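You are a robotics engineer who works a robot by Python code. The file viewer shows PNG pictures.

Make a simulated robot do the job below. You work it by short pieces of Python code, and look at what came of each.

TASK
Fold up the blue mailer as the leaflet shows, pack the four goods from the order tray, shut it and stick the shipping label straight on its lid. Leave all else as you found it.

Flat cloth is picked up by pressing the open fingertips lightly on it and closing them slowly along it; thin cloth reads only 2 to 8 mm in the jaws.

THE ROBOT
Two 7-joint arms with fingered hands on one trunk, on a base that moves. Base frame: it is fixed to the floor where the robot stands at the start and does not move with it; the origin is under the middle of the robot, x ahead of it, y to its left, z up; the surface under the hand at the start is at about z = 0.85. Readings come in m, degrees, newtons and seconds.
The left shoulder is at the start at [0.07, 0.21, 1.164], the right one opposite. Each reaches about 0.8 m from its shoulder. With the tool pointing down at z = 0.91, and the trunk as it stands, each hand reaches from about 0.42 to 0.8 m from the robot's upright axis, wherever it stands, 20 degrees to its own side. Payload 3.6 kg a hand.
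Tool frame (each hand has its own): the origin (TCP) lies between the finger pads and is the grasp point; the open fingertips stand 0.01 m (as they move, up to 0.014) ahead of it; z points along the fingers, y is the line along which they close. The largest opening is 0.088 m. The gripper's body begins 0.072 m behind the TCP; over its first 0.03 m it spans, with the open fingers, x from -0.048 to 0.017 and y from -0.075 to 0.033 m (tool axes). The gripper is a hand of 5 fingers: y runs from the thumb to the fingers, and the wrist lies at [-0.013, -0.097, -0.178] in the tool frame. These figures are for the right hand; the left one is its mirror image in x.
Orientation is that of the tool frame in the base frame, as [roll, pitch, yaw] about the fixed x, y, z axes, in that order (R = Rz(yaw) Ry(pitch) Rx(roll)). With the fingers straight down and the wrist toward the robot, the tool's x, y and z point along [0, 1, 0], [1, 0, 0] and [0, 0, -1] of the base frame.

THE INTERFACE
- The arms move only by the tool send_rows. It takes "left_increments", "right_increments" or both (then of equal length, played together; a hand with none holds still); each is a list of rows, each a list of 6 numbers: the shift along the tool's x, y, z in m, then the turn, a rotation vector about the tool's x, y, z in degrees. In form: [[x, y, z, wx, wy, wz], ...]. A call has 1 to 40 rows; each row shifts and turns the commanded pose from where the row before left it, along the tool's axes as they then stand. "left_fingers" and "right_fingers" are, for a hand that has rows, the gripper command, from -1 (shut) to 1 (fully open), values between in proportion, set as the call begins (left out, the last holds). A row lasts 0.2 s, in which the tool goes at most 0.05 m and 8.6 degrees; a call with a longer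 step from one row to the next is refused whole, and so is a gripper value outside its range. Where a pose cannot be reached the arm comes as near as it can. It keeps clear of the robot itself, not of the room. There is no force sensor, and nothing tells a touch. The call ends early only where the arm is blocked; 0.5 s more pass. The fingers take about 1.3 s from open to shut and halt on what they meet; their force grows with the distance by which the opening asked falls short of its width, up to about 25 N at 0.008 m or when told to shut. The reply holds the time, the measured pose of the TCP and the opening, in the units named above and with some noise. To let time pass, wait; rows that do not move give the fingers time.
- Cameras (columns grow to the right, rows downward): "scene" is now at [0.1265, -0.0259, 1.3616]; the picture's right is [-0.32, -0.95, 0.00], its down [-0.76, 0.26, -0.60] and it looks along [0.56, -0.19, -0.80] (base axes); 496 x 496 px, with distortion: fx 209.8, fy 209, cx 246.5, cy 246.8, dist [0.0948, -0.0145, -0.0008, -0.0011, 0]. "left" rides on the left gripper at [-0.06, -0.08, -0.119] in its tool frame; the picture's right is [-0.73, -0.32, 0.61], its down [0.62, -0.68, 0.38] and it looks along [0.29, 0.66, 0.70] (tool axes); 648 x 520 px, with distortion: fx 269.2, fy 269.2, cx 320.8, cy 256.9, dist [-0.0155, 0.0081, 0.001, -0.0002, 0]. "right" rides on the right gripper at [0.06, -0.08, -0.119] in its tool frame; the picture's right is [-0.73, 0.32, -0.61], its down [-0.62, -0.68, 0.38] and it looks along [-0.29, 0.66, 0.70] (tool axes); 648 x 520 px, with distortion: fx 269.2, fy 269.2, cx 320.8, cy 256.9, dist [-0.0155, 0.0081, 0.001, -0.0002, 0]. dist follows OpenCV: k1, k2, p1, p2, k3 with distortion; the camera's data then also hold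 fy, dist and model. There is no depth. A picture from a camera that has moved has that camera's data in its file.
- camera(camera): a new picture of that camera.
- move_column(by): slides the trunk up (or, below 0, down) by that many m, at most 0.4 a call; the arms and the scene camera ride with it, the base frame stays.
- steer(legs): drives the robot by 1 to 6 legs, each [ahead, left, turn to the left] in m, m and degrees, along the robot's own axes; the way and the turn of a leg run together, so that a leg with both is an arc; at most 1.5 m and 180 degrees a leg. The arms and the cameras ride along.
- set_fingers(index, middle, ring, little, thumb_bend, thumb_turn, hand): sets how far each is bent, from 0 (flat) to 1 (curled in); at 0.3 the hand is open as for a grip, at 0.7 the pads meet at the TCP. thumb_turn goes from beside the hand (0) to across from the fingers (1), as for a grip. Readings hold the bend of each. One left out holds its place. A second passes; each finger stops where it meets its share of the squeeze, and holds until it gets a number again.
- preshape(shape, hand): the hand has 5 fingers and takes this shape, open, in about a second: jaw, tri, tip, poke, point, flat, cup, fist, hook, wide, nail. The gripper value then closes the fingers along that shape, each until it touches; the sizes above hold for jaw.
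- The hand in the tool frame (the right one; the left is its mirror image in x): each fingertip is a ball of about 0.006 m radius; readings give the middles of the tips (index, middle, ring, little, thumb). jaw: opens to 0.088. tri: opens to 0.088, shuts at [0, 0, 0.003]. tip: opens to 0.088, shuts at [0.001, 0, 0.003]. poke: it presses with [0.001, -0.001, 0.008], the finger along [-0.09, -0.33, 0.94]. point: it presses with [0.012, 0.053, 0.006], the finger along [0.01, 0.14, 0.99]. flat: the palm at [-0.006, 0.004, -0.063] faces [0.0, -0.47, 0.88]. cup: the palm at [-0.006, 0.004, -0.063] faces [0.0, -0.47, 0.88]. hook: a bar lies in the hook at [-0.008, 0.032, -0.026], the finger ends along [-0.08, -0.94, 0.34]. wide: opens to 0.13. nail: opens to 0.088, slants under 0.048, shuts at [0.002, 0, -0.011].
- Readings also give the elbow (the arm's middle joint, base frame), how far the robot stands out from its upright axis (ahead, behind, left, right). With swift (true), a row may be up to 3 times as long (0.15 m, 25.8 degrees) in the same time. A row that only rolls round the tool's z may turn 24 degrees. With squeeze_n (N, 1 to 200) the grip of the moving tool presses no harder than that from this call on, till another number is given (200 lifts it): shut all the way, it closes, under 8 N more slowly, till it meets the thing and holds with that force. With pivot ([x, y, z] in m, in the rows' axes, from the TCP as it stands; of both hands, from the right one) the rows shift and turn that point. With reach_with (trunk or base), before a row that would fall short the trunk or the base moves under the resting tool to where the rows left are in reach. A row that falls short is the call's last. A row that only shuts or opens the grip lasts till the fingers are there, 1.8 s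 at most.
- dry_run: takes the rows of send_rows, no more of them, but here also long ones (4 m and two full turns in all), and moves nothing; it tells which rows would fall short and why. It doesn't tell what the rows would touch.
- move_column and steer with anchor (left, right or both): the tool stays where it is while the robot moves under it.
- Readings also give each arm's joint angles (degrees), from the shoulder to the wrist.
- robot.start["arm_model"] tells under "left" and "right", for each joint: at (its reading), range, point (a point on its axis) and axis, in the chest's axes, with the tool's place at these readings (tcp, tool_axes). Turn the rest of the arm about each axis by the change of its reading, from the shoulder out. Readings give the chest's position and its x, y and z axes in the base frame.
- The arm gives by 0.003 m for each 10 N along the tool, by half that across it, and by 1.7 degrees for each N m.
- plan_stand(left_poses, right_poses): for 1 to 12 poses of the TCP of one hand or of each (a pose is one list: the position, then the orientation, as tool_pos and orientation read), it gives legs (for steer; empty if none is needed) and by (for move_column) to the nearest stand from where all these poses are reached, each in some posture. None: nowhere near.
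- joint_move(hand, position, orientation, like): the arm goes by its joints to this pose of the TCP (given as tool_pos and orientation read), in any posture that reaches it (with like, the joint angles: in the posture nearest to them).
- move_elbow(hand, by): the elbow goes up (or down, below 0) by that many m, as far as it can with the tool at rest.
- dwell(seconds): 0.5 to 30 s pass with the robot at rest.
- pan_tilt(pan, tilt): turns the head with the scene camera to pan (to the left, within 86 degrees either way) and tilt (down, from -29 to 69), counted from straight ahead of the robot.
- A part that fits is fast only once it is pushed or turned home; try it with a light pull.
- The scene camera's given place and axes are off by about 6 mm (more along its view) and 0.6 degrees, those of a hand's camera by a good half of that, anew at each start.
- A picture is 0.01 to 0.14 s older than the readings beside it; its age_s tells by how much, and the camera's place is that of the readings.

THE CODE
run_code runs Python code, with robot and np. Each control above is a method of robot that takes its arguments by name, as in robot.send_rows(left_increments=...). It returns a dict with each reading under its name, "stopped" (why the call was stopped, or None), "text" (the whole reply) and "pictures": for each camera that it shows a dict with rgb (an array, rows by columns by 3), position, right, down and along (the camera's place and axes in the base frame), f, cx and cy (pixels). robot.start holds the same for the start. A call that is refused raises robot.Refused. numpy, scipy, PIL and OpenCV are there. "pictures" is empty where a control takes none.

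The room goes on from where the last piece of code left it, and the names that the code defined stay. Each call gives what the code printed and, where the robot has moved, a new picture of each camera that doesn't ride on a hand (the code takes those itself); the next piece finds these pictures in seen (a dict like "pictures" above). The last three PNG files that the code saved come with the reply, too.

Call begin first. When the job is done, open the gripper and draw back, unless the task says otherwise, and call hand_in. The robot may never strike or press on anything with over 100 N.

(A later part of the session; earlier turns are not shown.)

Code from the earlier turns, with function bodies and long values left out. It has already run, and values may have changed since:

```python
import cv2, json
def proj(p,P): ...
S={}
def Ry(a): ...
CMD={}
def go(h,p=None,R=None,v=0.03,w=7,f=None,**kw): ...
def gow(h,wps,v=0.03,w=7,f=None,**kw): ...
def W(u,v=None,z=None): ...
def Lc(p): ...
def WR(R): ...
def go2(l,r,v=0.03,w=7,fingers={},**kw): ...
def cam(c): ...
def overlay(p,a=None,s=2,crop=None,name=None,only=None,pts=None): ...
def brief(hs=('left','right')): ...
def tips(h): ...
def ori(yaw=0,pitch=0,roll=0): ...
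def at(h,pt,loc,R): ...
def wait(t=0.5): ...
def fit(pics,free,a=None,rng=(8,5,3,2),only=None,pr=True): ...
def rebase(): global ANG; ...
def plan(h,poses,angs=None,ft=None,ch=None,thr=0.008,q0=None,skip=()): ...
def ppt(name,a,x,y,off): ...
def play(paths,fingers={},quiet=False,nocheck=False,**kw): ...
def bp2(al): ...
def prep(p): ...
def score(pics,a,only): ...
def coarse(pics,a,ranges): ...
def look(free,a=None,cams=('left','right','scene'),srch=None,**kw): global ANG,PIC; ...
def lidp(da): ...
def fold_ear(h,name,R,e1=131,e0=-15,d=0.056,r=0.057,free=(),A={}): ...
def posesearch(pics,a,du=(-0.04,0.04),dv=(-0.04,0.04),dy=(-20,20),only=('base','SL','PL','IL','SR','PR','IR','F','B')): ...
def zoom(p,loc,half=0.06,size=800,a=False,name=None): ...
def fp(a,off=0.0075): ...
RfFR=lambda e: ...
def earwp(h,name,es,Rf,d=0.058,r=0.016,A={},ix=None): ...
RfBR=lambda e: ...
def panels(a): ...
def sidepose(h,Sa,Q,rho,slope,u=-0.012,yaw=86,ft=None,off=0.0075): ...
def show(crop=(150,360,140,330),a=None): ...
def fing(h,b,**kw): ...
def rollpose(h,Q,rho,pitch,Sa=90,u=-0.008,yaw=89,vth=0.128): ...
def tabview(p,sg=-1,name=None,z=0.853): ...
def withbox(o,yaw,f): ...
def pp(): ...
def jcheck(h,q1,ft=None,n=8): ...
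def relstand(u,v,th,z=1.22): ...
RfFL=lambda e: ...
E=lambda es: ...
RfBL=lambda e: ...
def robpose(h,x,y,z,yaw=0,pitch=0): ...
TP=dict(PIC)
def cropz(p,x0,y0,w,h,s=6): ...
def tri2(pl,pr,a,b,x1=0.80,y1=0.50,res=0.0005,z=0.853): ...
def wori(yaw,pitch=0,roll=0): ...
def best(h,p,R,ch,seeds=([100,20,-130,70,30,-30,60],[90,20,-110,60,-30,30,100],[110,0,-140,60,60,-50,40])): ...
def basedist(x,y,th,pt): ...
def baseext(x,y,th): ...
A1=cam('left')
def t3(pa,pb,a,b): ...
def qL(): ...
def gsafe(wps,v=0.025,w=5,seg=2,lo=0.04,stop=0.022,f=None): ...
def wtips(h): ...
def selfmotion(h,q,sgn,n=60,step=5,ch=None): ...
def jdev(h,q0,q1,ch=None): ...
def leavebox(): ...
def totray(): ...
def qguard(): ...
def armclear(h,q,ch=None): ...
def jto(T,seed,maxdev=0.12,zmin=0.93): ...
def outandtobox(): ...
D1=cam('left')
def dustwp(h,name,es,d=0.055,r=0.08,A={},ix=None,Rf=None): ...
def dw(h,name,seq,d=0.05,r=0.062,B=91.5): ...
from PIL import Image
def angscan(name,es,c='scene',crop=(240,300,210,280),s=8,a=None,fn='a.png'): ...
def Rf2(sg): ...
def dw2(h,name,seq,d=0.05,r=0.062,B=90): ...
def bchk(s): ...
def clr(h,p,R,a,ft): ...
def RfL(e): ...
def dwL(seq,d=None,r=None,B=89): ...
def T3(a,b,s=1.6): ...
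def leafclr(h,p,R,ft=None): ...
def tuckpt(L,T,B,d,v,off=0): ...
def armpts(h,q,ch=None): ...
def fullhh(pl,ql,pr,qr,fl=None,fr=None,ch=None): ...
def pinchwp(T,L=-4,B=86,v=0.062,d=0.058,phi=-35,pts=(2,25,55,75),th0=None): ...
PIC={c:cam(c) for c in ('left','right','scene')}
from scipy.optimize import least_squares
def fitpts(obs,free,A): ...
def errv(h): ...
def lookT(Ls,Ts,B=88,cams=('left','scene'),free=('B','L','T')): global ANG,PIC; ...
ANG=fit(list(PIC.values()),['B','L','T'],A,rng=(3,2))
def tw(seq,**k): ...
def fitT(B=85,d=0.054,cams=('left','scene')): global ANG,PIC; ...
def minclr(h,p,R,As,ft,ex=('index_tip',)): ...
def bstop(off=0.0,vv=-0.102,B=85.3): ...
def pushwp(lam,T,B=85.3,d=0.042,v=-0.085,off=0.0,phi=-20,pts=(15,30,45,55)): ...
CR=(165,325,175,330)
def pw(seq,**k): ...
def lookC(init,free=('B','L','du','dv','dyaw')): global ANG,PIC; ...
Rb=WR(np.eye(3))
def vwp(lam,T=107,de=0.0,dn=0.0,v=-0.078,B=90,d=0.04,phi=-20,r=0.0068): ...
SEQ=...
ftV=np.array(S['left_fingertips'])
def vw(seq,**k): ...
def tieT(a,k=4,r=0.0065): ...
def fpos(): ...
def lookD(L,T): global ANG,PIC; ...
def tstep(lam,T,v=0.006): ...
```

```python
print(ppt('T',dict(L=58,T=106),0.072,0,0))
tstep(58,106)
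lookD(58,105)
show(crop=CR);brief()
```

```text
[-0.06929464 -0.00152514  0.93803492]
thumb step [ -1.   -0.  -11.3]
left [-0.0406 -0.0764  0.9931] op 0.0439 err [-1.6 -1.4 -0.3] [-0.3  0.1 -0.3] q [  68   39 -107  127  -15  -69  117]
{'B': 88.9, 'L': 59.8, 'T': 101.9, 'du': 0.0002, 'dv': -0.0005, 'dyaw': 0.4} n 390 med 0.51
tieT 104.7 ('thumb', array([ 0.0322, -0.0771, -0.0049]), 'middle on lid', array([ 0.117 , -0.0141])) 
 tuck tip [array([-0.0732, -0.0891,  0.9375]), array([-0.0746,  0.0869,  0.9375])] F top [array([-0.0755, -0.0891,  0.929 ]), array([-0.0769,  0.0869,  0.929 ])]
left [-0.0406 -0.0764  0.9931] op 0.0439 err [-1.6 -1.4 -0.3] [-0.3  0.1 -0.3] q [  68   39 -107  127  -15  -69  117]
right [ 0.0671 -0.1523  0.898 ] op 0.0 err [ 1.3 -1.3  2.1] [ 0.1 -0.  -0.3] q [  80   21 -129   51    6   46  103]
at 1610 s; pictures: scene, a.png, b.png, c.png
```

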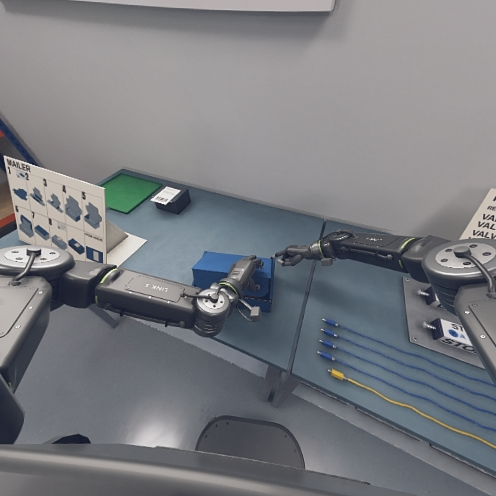

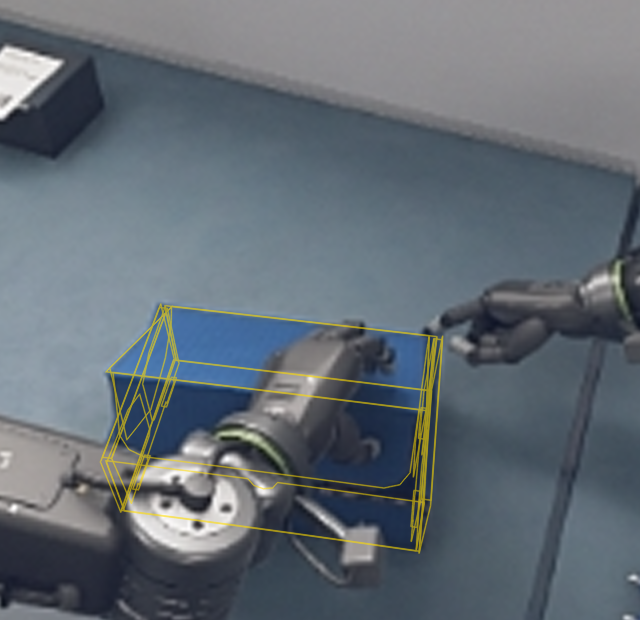

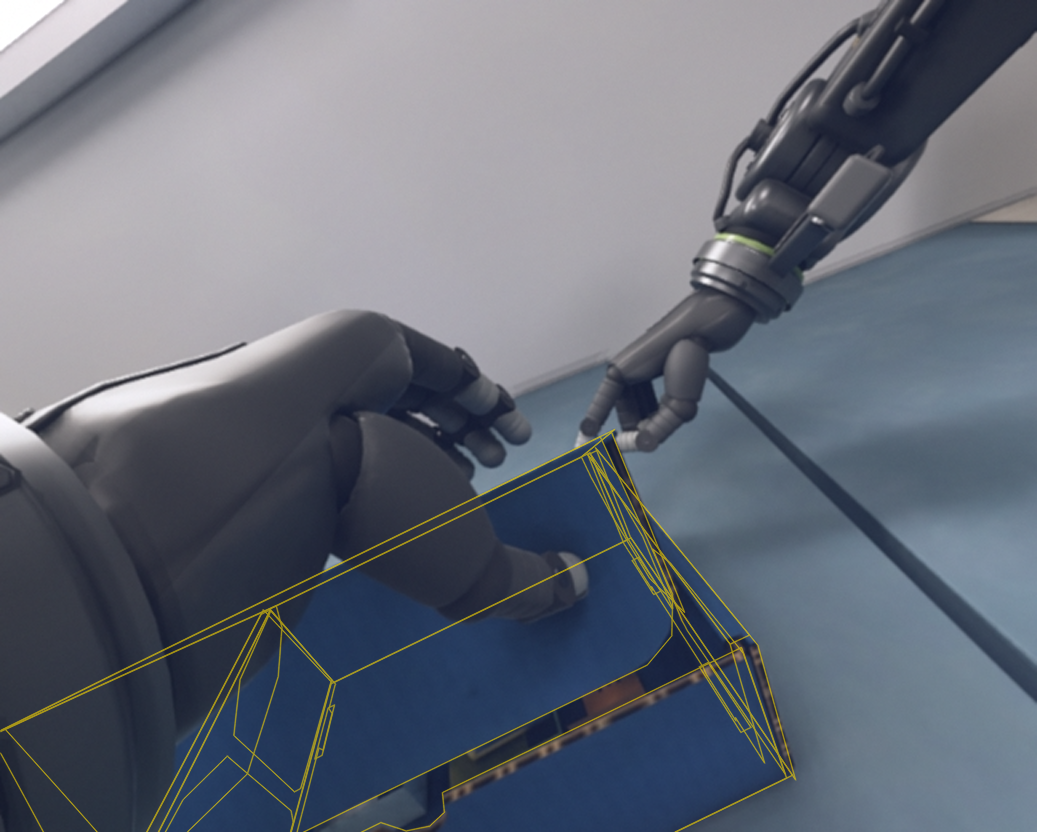

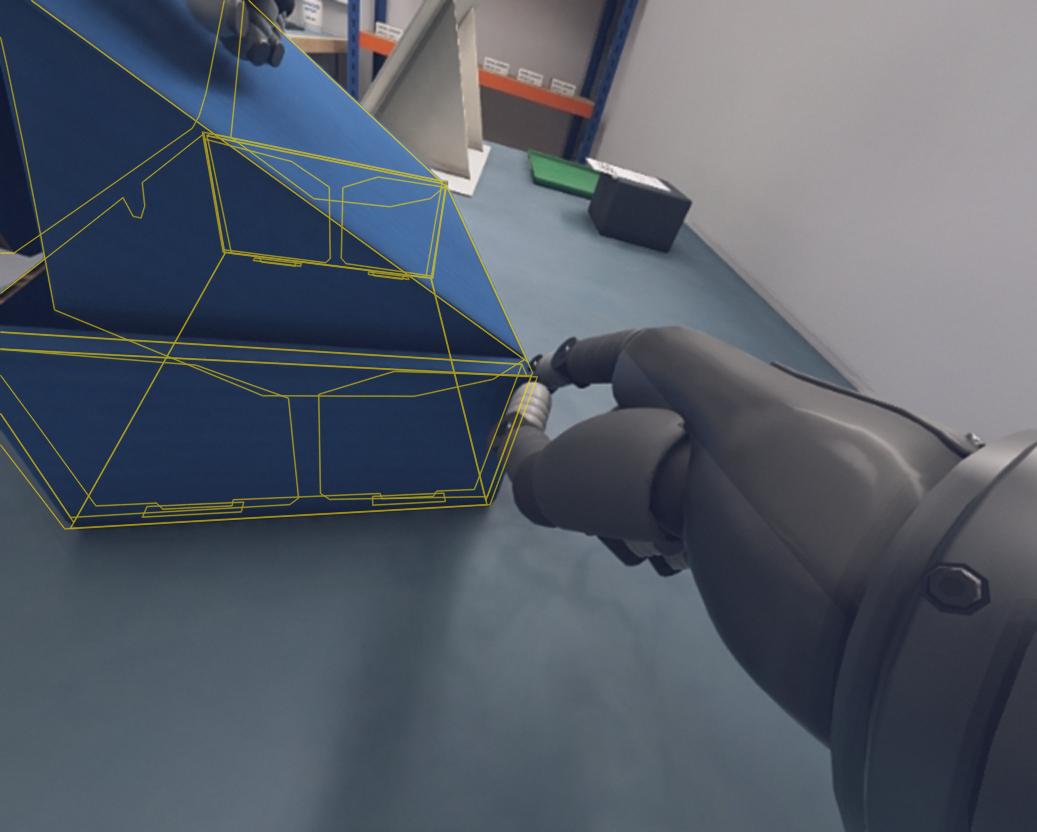

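```python
tstep(60,105,v=0.004)
PA={c:cam(c) for c in ('left','right')}
ANG.update(L=60+90-ANG['B'],T=104)
tstep(63.5,105,v=0.004)
lookD(64,104)
overlay(PA['left'],False,s=3,crop=(220,520,330,520),name='a.png')
overlay(PIC['left'],False,s=3,crop=(220,520,330,520),name='b.png');overlay(PIC['right'],False,s=3,crop=(0,300,0,260),name='c.png');brief()
```

```text
thumb step [ 0.5  0.  -4. ]
left [-0.0403 -0.0754  0.9912] op 0.0431 err [-1.3 -0.3  1. ] [-0.2  0.4 -0.1] q [  66   39 -108  126  -19  -70  118]
thumb step [-2.2 -0.  -9. ]
left [-0.0442 -0.074   0.9823] op 0.0432 err [-1.9  1.  -0.3] [-0.3  0.4 -0.3] q [  64   39 -108  125  -26  -71  119]
{'B': 90.0, 'L': 63.3, 'T': 100.9, 'du': 0.0011, 'dv': -0.0009, 'dyaw': 0.6} n 413 med 0.45
tieT 109.4 ('thumb', array([ 0.0312, -0.0737, -0.0019]), 'middle on lid', array([ 0.1153, -0.014 ])) 
 tuck tip [array([-0.0751, -0.0897,  0.9258]), array([-0.0769,  0.0863,  0.9258])] F top [array([-0.0744, -0.0897,  0.929 ]), array([-0.0762,  0.0863,  0.929 ])]
left [-0.0442 -0.074   0.9823] op 0.0432 err [-1.9  1.  -0.3] [-0.3  0.4 -0.3] q [  64   39 -108  125  -26  -71  119]
right [ 0.0666 -0.1522  0.897 ] op 0.0 err [ 0.8 -1.2  1.1] [ 0.   0.1 -0.3] q [  80   21 -129   51    6   46  103]
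at 1612 s; pictures: scene, a.png, b.png, c.png
```

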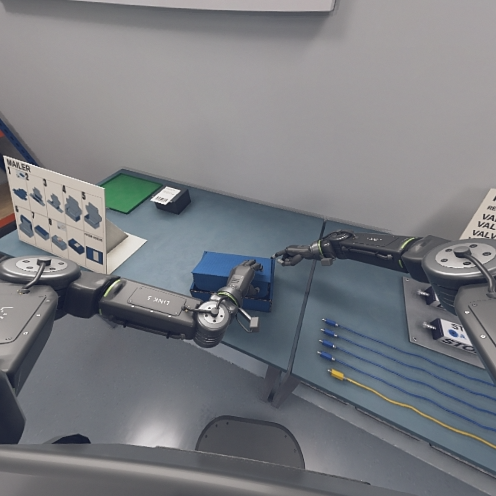

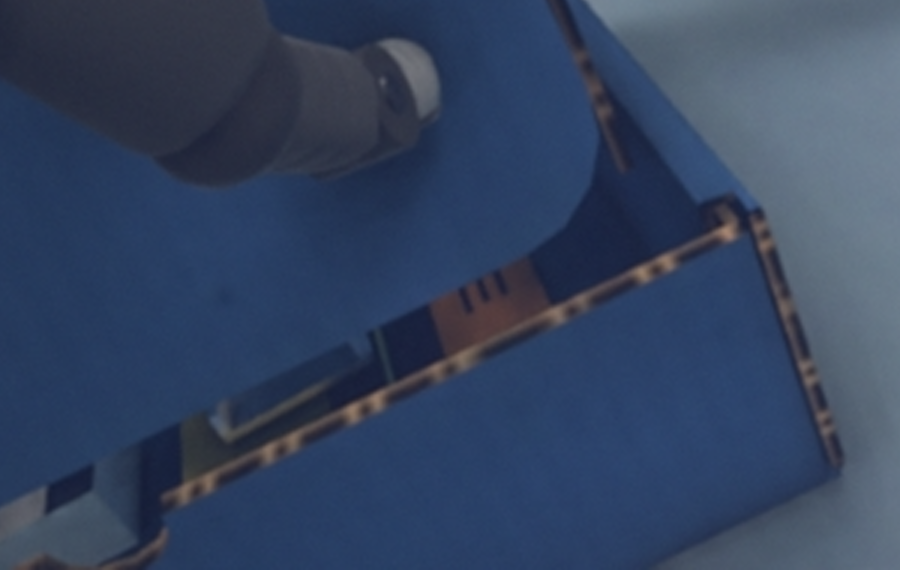

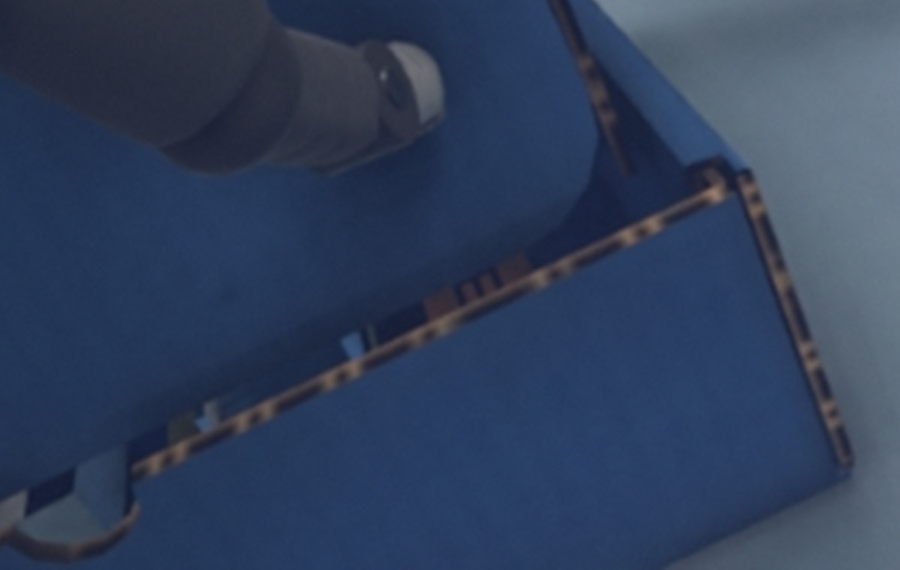

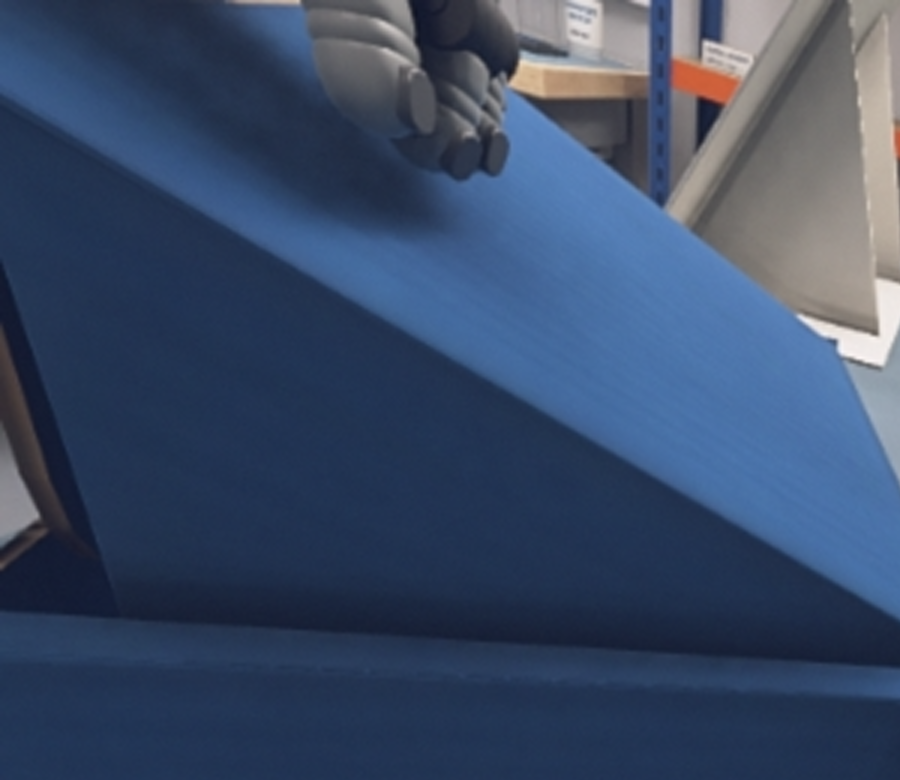

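```python
ANG.update(B=90,L=63.3,T=107.5,du=0.0008,dv=-0.0008,dyaw=0.4)
tstep(71,102,v=0.005)
ANG.update(L=71,T=102);print(fpos())
R=CMD['left'][1];ftM=np.array(S['left_fingertips'][1]);vM=float(tips('left')[1][1])
def lidwp(lam,e=0.130,R_=None,off=0.0): return at('left',ftM,ppt('L',dict(L=lam+90-ANG['B']),e,vM,-0.0075-off),R if R_ is None else R_)
R2=ori(0.4,30)@Ry(-22)
wp=[lidwp(71,0.127),lidwp(76,0.131,R2),lidwp(83,0.131,R2),lidwp(89,0.131,R2)]
plan('left',wp,[dict(L=l,T=t) for l,t in((71,98),(76,96),(83,93),(89,90))],thr=0.012)
gow('left',wp[:1],v=0.005,w=3)
lookD(71,99)
show(crop=CR);brief()
```

```text
thumb step [ -6.7  -0.  -18.9]
left [-0.0526 -0.0759  0.9661] op 0.0429 err [-1.3 -0.8 -0.2] [ 0.   0.3 -0.4] q [  53   39 -105  122  -41  -71  118]
('thumb', array([ 0.0305, -0.0758, -0.0042]), 'middle on lid', array([ 0.1171, -0.0143]))
l [-0.064 -0.077  0.963] [ 33  40 -85 122 -46 -62 106] m19 | middle_tip/L:0 ring_tip/L:1 little_tip/L:3 index_tip/L:4 thumb_tip/T:5 thumb_tip/F:9 little/L:10 ring/L:12
l [-0.074 -0.077  0.959] [ 27  39 -74 126 -28 -61  93] m18 | ring_tip/L:0 middle_tip/L:0 little_tip/L:3 index_tip/L:5 ring/L:12
l [-0.078 -0.077  0.943] [ 19  37 -67 124 -30 -56  89] m20 | ring_tip/L:-1 middle_tip/L:0 little_tip/L:3 index_tip/L:5 ring/L:12
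l [-0.08  -0.077  0.929] [ 14  35 -63 122 -32 -53  87] m22 | ring_tip/L:-1 middle_tip/L:0 little_tip/L:3 index_tip/L:6 ring/L:11
left [-0.0621 -0.0738  0.9623] op 0.0432 err [ 2.1  3.3 -0.5] [ 0.1  0.1 -0.3] q [  47   40 -100  122  -44  -70  115]
{'B': 89.7, 'L': 70.3, 'T': 111.7, 'du': -0.0014, 'dv': -0.0003, 'dyaw': -0.6} n 442 med 0.41
tieT 95.5 ('thumb', array([ 0.0355, -0.0749, -0.0171]), 'middle on lid', array([ 0.1212, -0.0071])) 
 tuck tip [array([-0.0643, -0.0876,  0.9068]), array([-0.0624,  0.0884,  0.9068])] F top [array([-0.0788, -0.0874,  0.929 ]), array([-0.0769,  0.0885,  0.929 ])]
left [-0.0621 -0.0738  0.9623] op 0.0432 err [ 2.1  3.3 -0.5] [ 0.1  0.1 -0.3] q [  47   40 -100  122  -44  -70  115]
right [ 0.0663 -0.1547  0.8963] op 0.0808 err [ 0.6 -3.7  0.4] [ 0.2 -0.2 -0.1] q [  80   21 -129   51    6   46  103]
at 1615 s; pictures: scene, a.png, b.png, c.png
```

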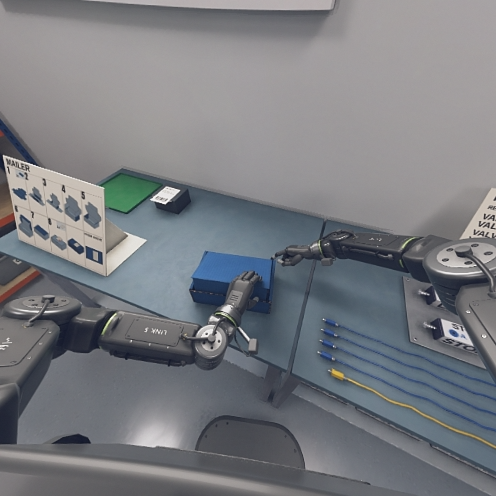

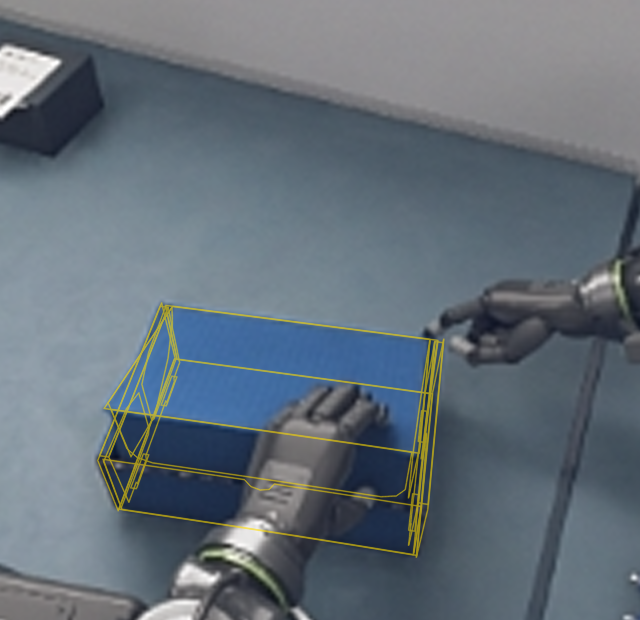

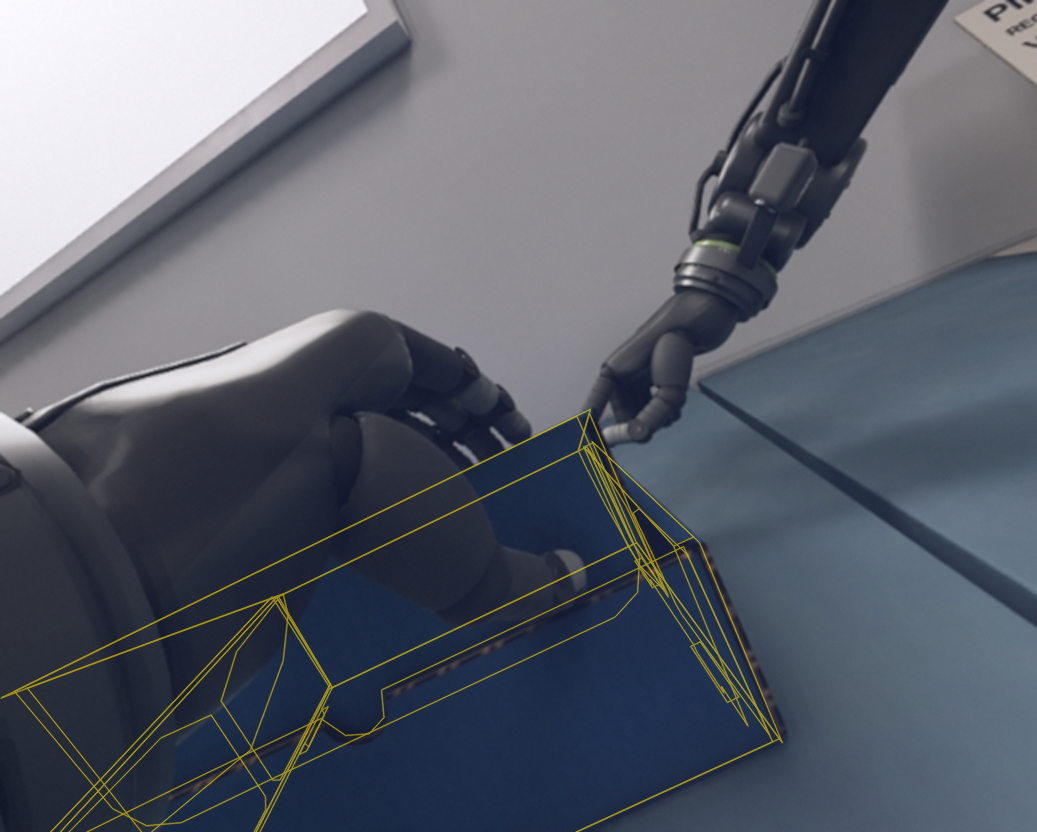

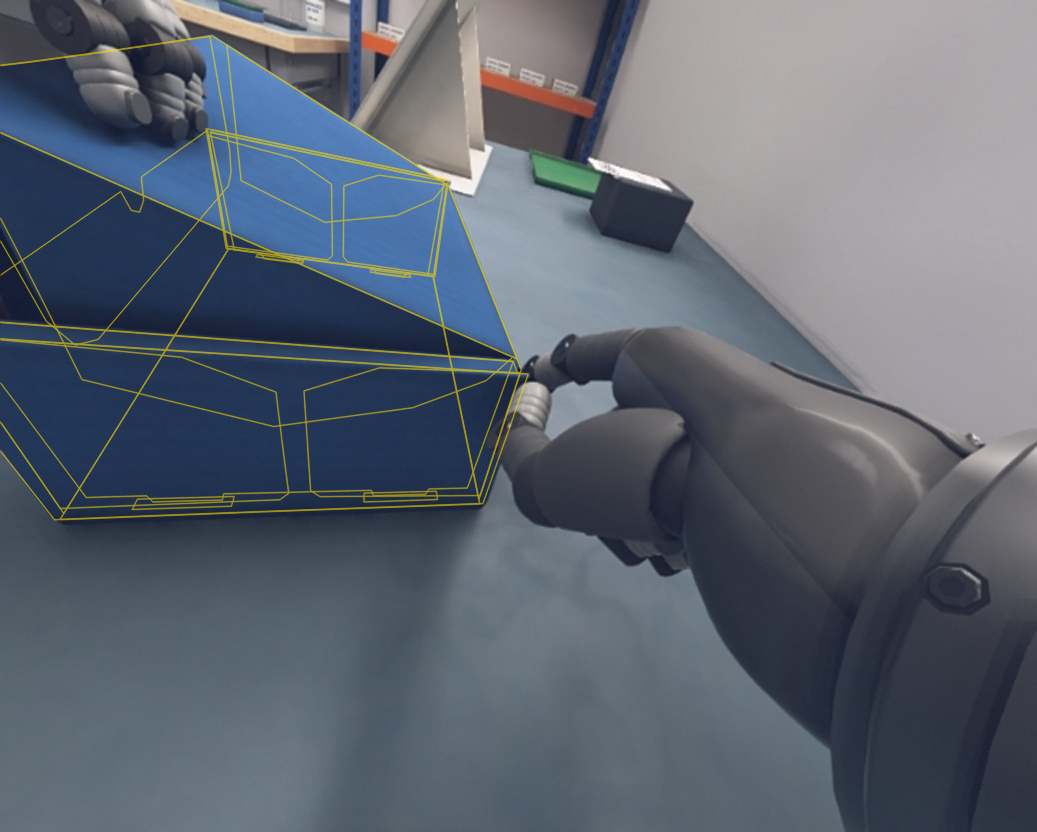

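```python
ANG.update(T=99)
wp=[lidwp(76,0.127,R2),lidwp(84,0.127,R2)]
plan('left',wp,[dict(L=l,T=t) for l,t in((76,96),(84,93))],thr=0.012)
gow('left',wp,v=0.006,w=3)
look(['F','B','L','du','dv','dyaw'],dict(L=84,T=92))
show(crop=CR);brief();print(fpos())
```

```text
l [-0.073 -0.076  0.958] [ 35  40 -83 126 -28 -64 100] m17 | ring_tip/L:-1 middle_tip/L:0 little_tip/L:3 index_tip/L:4 little/L:11 ring/L:11
l [-0.077 -0.076  0.94 ] [ 24  38 -73 124 -31 -59  94] m20 | ring_tip/L:-1 middle_tip/L:0 little_tip/L:3 index_tip/L:5 ring/L:11 little/L:12 middle/L:12
left [-0.0774 -0.0754  0.9407] op 0.043 err [-0.2  0.4  0.4] [-0.2 -0.1 -0.4] q [ 48  40 -99 124 -31 -68 113]
{'F': 89.2, 'B': 89.4, 'L': 85.3, 'du': -0.002, 'dv': 0.0, 'dyaw': -0.8} n 500 med 0.31
left [-0.0774 -0.0754  0.9407] op 0.043 err [-0.2  0.4  0.4] [-0.2 -0.1 -0.4] q [ 48  40 -99 124 -31 -68 113]
right [ 0.0664 -0.1548  0.8963] op 0.0808 err [ 0.7 -3.8  0.4] [ 0.2 -0.2 -0.1] q [  80   21 -129   51    6   46  103]
('thumb', array([ 0.017 , -0.0773, -0.025 ]), 'middle on lid', array([ 0.1264, -0.0097]))
at 1617 s; pictures: scene, a.png, b.png, c.png
```

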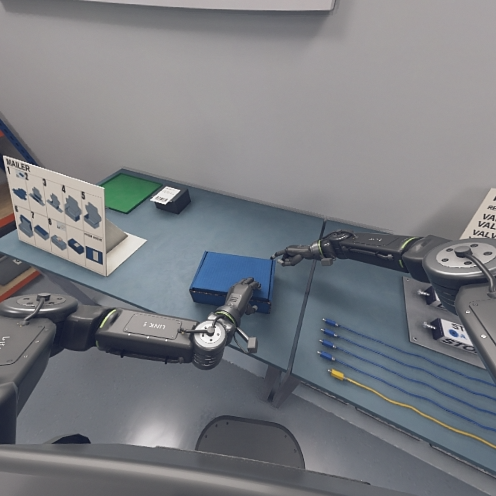

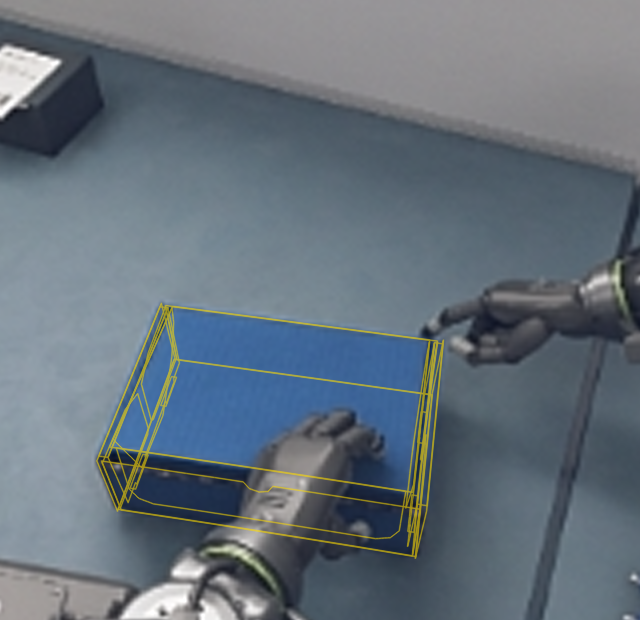

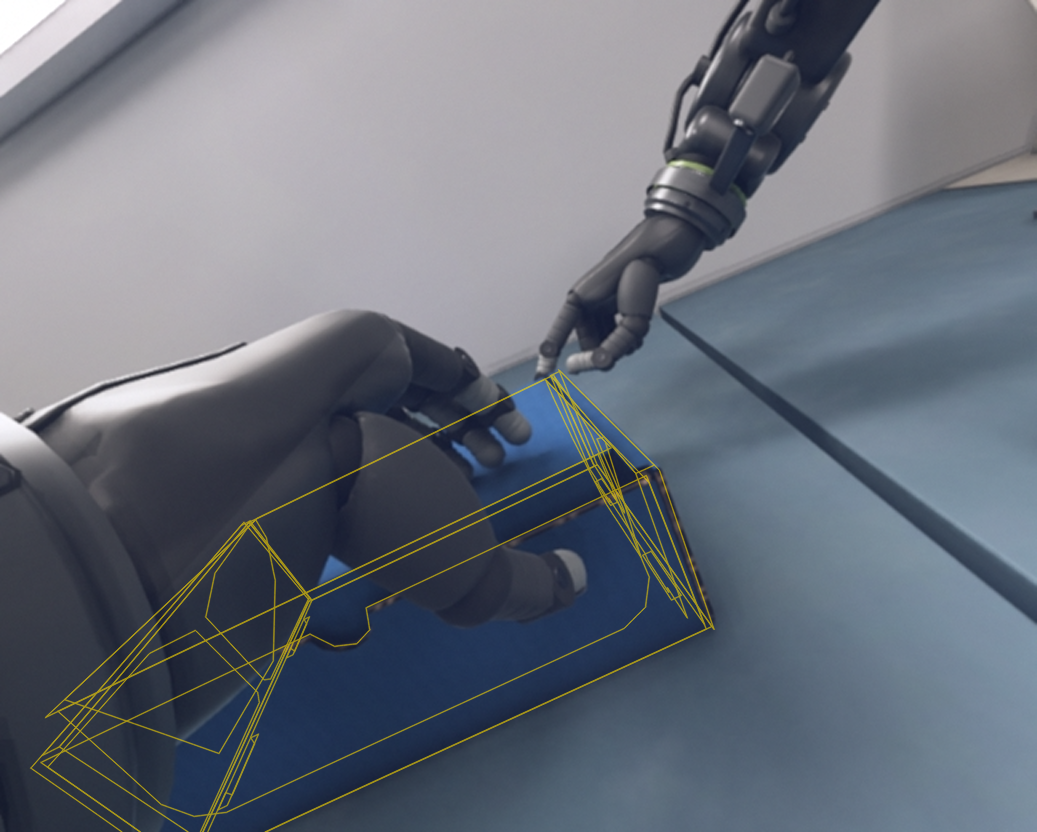

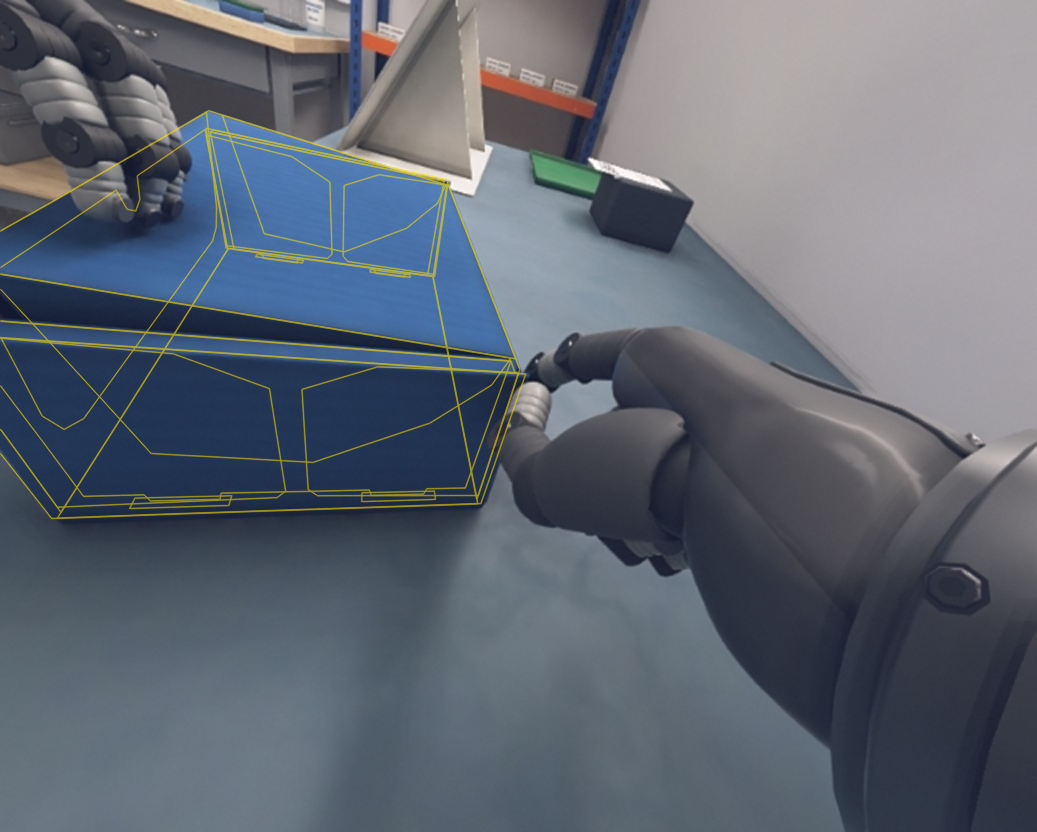

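```python
for lam in (88,90,91.5):
    gow('left',[lidwp(lam,0.127,R2)],v=0.004,w=3)
    if errv('left')[2]>0.004: break
look(['F','B','L','du','dv','dyaw'],dict(L=91,T=89))
overlay(PIC['right'],s=1.6,name='a.png');print(fpos(),tips('left').round(4))
p,R=CMD['left']
go('left',p+np.array([0,0,0.03]),R,v=0.004)
wait(2)
look(['F','B','L','du','dv','dyaw'],dict(L=89),srch={'L':(75,93)})
overlay(PIC['right'],s=1.6,name='c.png');overlay(PIC['left'],False,s=1.6,name='b.png');
```

```text
left [-0.0782 -0.0757  0.93  ] op 0.043 err [ 0.5 -0.3 -1.5] [-0.2 -0.1 -0.4] q [  47   40 -100  123  -32  -67  114]
left [-0.0784 -0.0748  0.9269] op 0.043 err [ 0.6  0.6 -0.2] [-0.2 -0.1 -0.3] q [  46   40 -100  122  -33  -67  114]
left [-0.0792 -0.0757  0.9255] op 0.043 err [ 0.1 -0.3  1.8] [ 0.1 -0.2 -0.3] q [  46   40 -100  122  -33  -67  114]
{'F': 90.2, 'B': 90.2, 'L': 90.9, 'du': -0.0024, 'dv': -0.0005, 'dyaw': -0.7} n 548 med 0.30
('thumb', array([ 0.0143, -0.077 , -0.0257]), 'middle on lid', array([ 0.1253, -0.0084])) [[-0.0549 -0.0815  0.9389]
 [-0.0525 -0.0678  0.9337]
 [-0.0501 -0.0543  0.9328]
 [-0.0519 -0.0383  0.9366]
 [-0.1028 -0.0762  0.9105]]
left [-0.0796 -0.0739  0.9528] op 0.043 err [-0.4  1.5 -0.9] [-0.2  0.1 -0.3] q [ 48  41 -99 127 -29 -69 111]
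{'F': 90.5, 'B': 90.1, 'L': 88.7, 'du': -0.0015, 'dv': -0.0009, 'dyaw': -0.7} n 569 med 0.52
at 1624 s; pictures: scene, a.png, c.png, b.png
```

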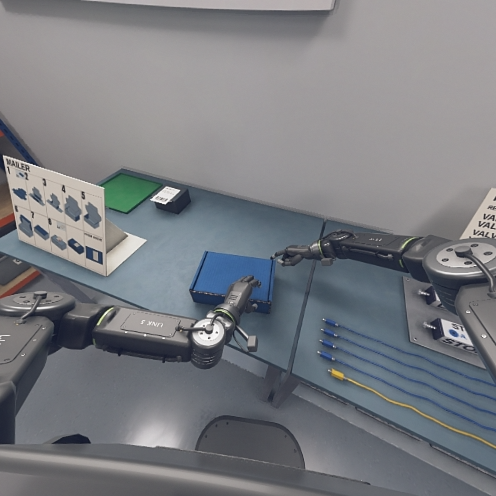

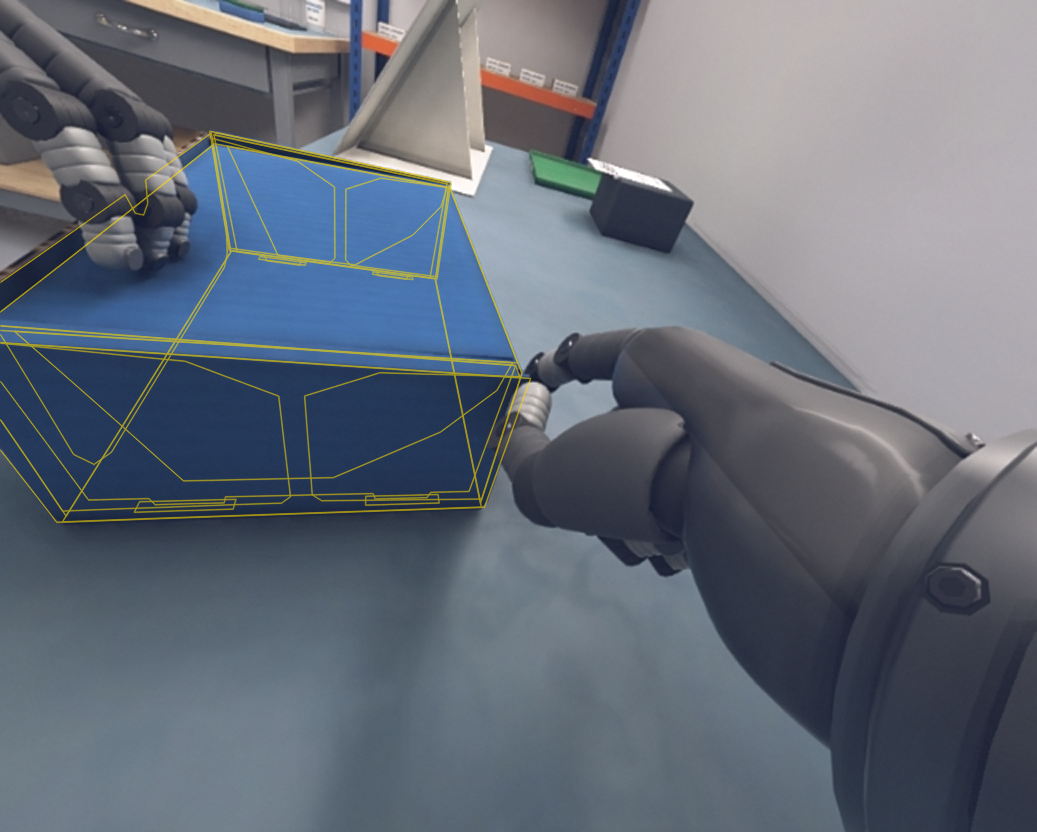

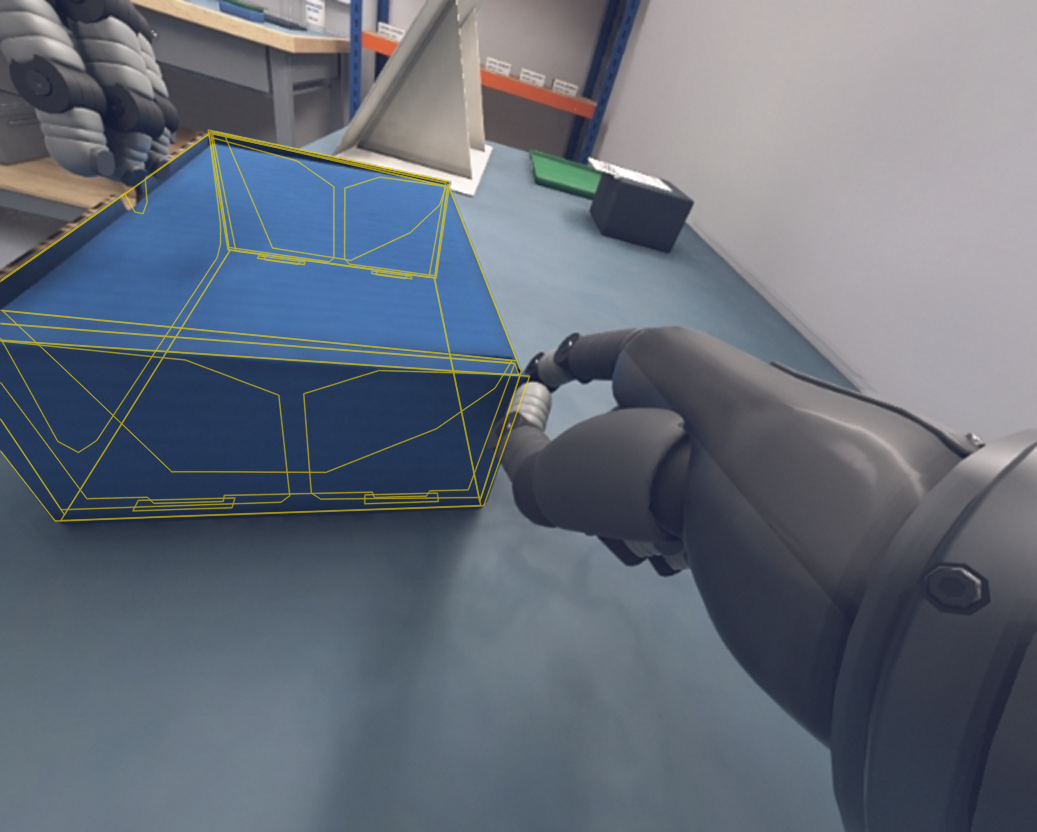

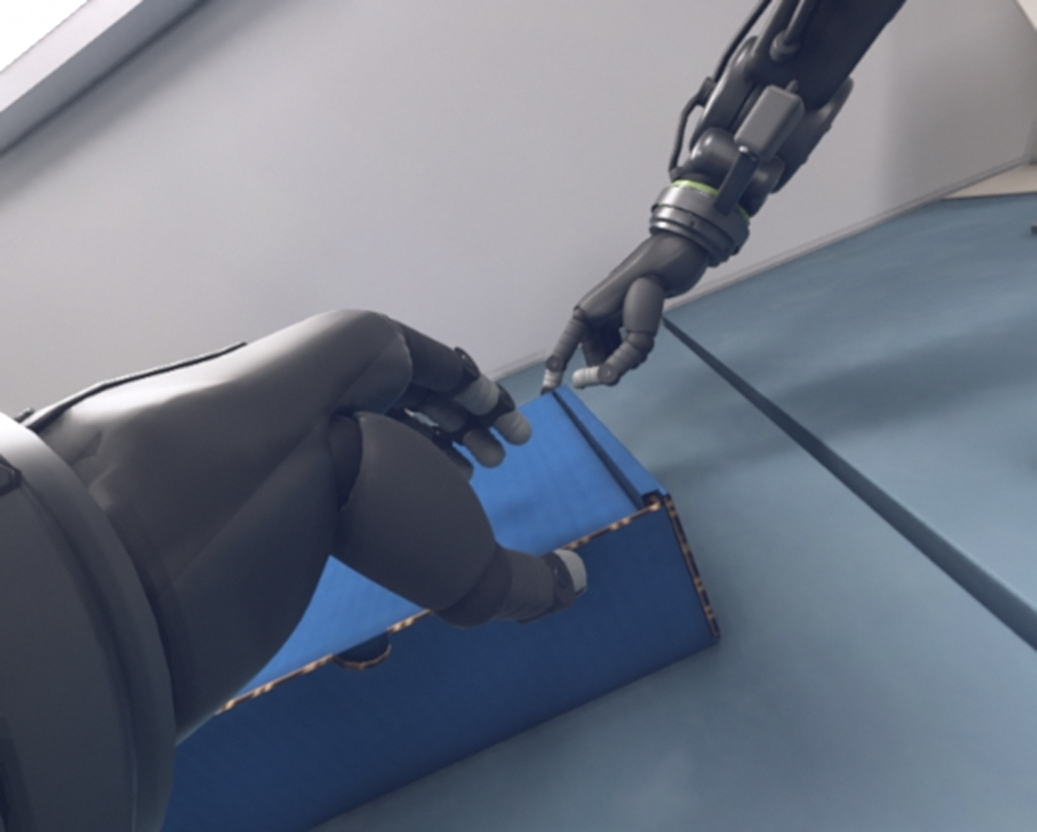

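```python
ANG.update(L=91,T=89);rebase();Rb=WR(np.eye(3))
p,R=CMD['right'];pl,Rl=CMD['left']
go2([(pl+np.array([0,0,0.03]),Rl)],[(p+Rb@np.array([0.006,-0.03,0.005]),R)],v=0.015)
go2([(W(-0.05,0.0,1.08),ori(-20,5))],[(W(0.0,-0.21,0.98),ori(42,8,15)),(W(-0.06,-0.22,1.06),ori(30,10))])
look(['F','B','L','du','dv','dyaw'],dict(L=91))
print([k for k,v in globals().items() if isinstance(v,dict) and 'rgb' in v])
overlay(PIC['scene'],False,s=4,crop=(100,320,160,330),name='a.png');overlay(PIC['left'],False,s=1.6,name='b.png');overlay(PIC['right'],False,s=1.6,name='c.png');
```

```text
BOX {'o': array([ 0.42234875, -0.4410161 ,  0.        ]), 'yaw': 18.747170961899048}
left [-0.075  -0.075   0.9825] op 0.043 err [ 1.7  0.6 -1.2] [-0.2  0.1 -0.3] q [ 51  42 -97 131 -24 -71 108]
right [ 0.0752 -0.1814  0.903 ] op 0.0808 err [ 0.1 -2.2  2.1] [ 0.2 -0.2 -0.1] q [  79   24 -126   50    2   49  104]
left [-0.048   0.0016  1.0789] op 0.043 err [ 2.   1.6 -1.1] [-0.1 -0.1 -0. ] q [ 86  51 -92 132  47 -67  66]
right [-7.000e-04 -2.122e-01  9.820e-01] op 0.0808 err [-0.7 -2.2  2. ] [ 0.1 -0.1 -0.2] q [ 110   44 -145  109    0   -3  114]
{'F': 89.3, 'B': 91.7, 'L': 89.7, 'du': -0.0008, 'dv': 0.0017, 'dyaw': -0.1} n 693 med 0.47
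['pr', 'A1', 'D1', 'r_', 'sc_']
at 1627 s; pictures: scene, a.png, b.png, c.png
```

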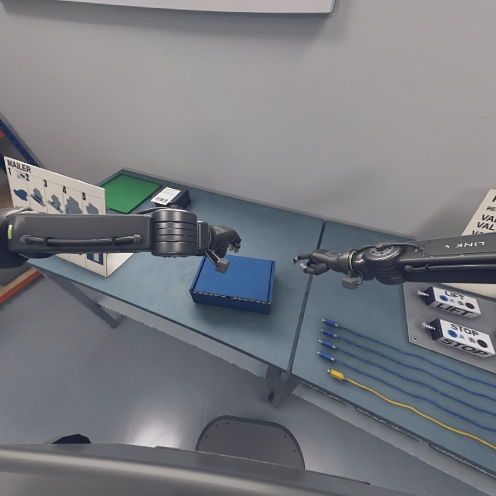

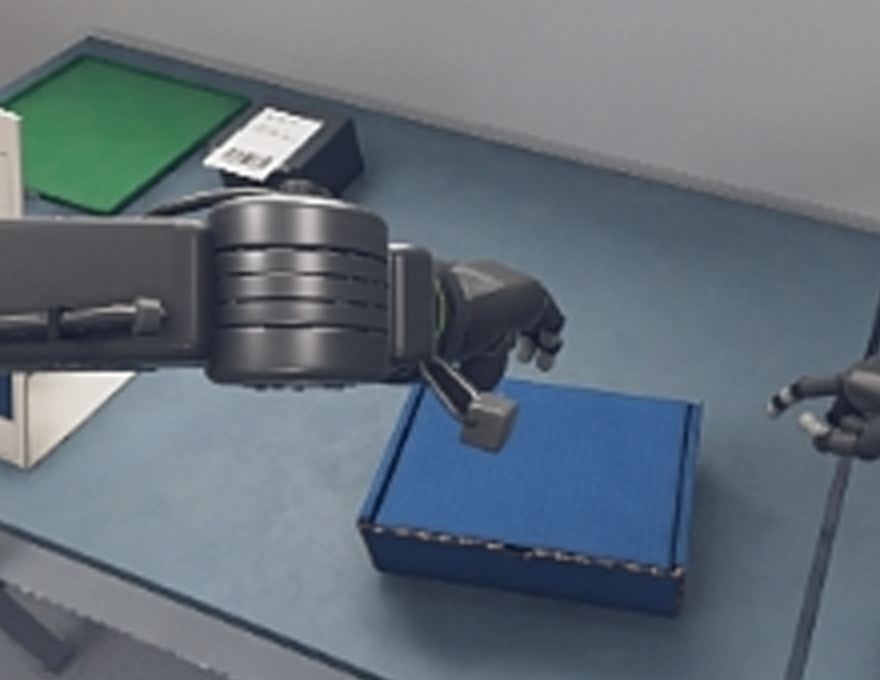

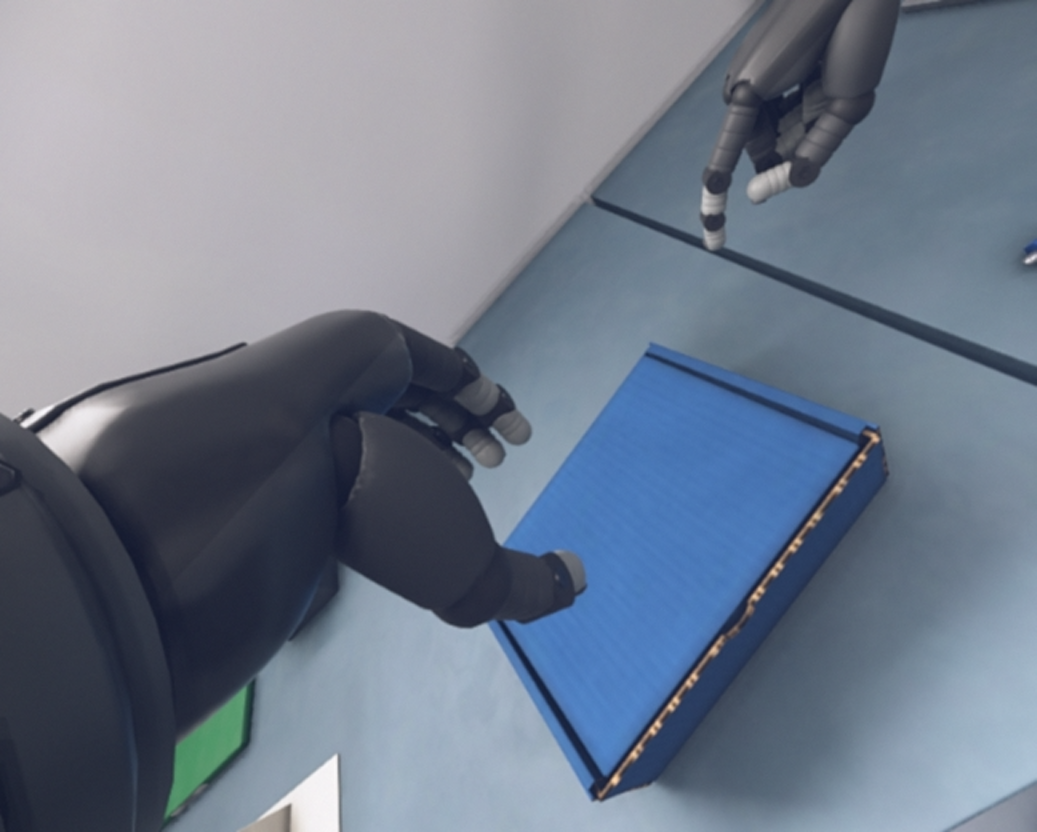

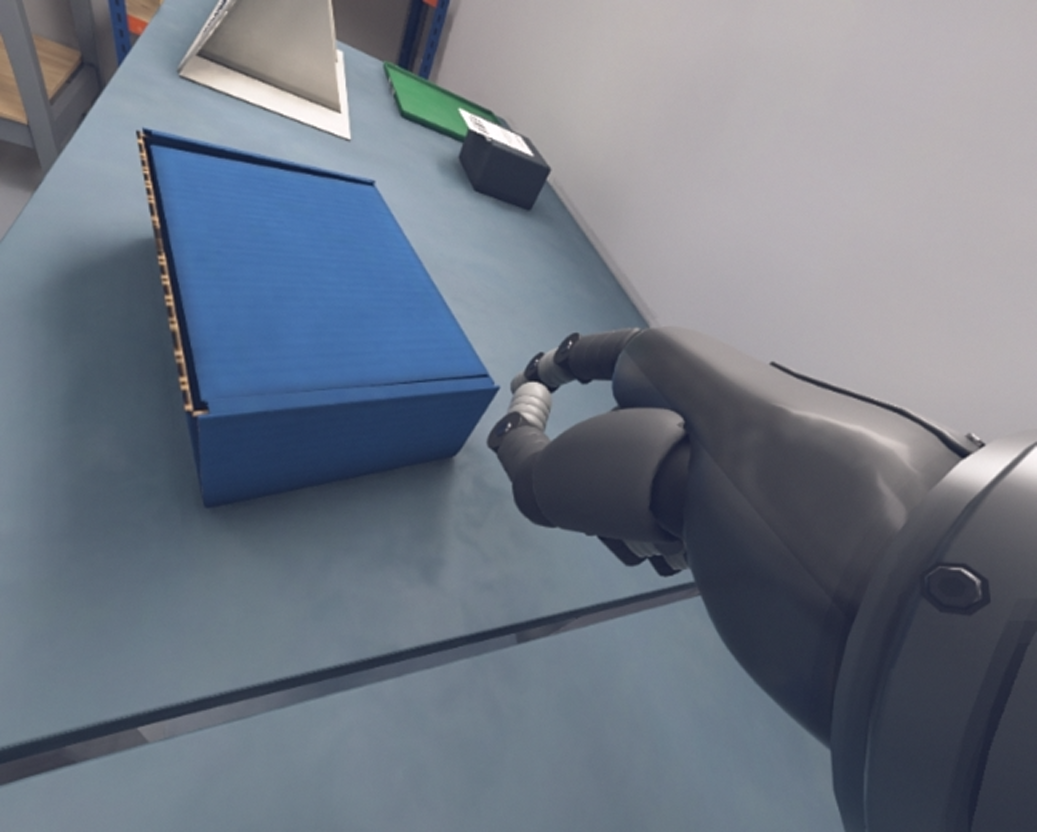

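```python
import glob
print(sorted(glob.glob('*.png'))[:80])
def wz(p,Pw,half,s):
    uv=proj(p,np.array(Pw,float));x,y=int(uv[0]),int(uv[1]);H,W_=p['rgb'].shape[:2]
    x0,x1,y0,y1=max(0,x-half),min(W_,x+half),max(0,y-half),min(H,y+half)
    print(p['name'],np.round(p['position'],3),'crop',x0,y0,'s',s)
    return cv2.resize(p['rgb'][y0:y1,x0:x1],None,fx=s,fy=s,interpolation=cv2.INTER_CUBIC)
Image.fromarray(wz(D1,(0.66,0.05,0.92),110,4)).save('a.png')
Image.fromarray(wz(A1,(0.66,0.05,0.92),110,4)).save('b.png')
Image.fromarray(wz(TP['left'],(0.66,0.05,0.92),110,4)).save('c.png')
```

```text
['a.png', 'b.png', 'c.png', 'd.png', 'left.png', 'o1.png', 'o2.png', 'o3.png', 'right.png', 's.png', 'scene.png', 'x110.png', 'x115.png', 'x120.png', 'x125.png', 'x130.png']
left [0.499 0.258 1.268] crop 339 106 s 4
left [0.526 0.324 1.196] crop 342 18 s 4
left [0.335 0.509 1.367] crop 406 32 s 4
at 1627 s; pictures: a.png, b.png, c.png
```

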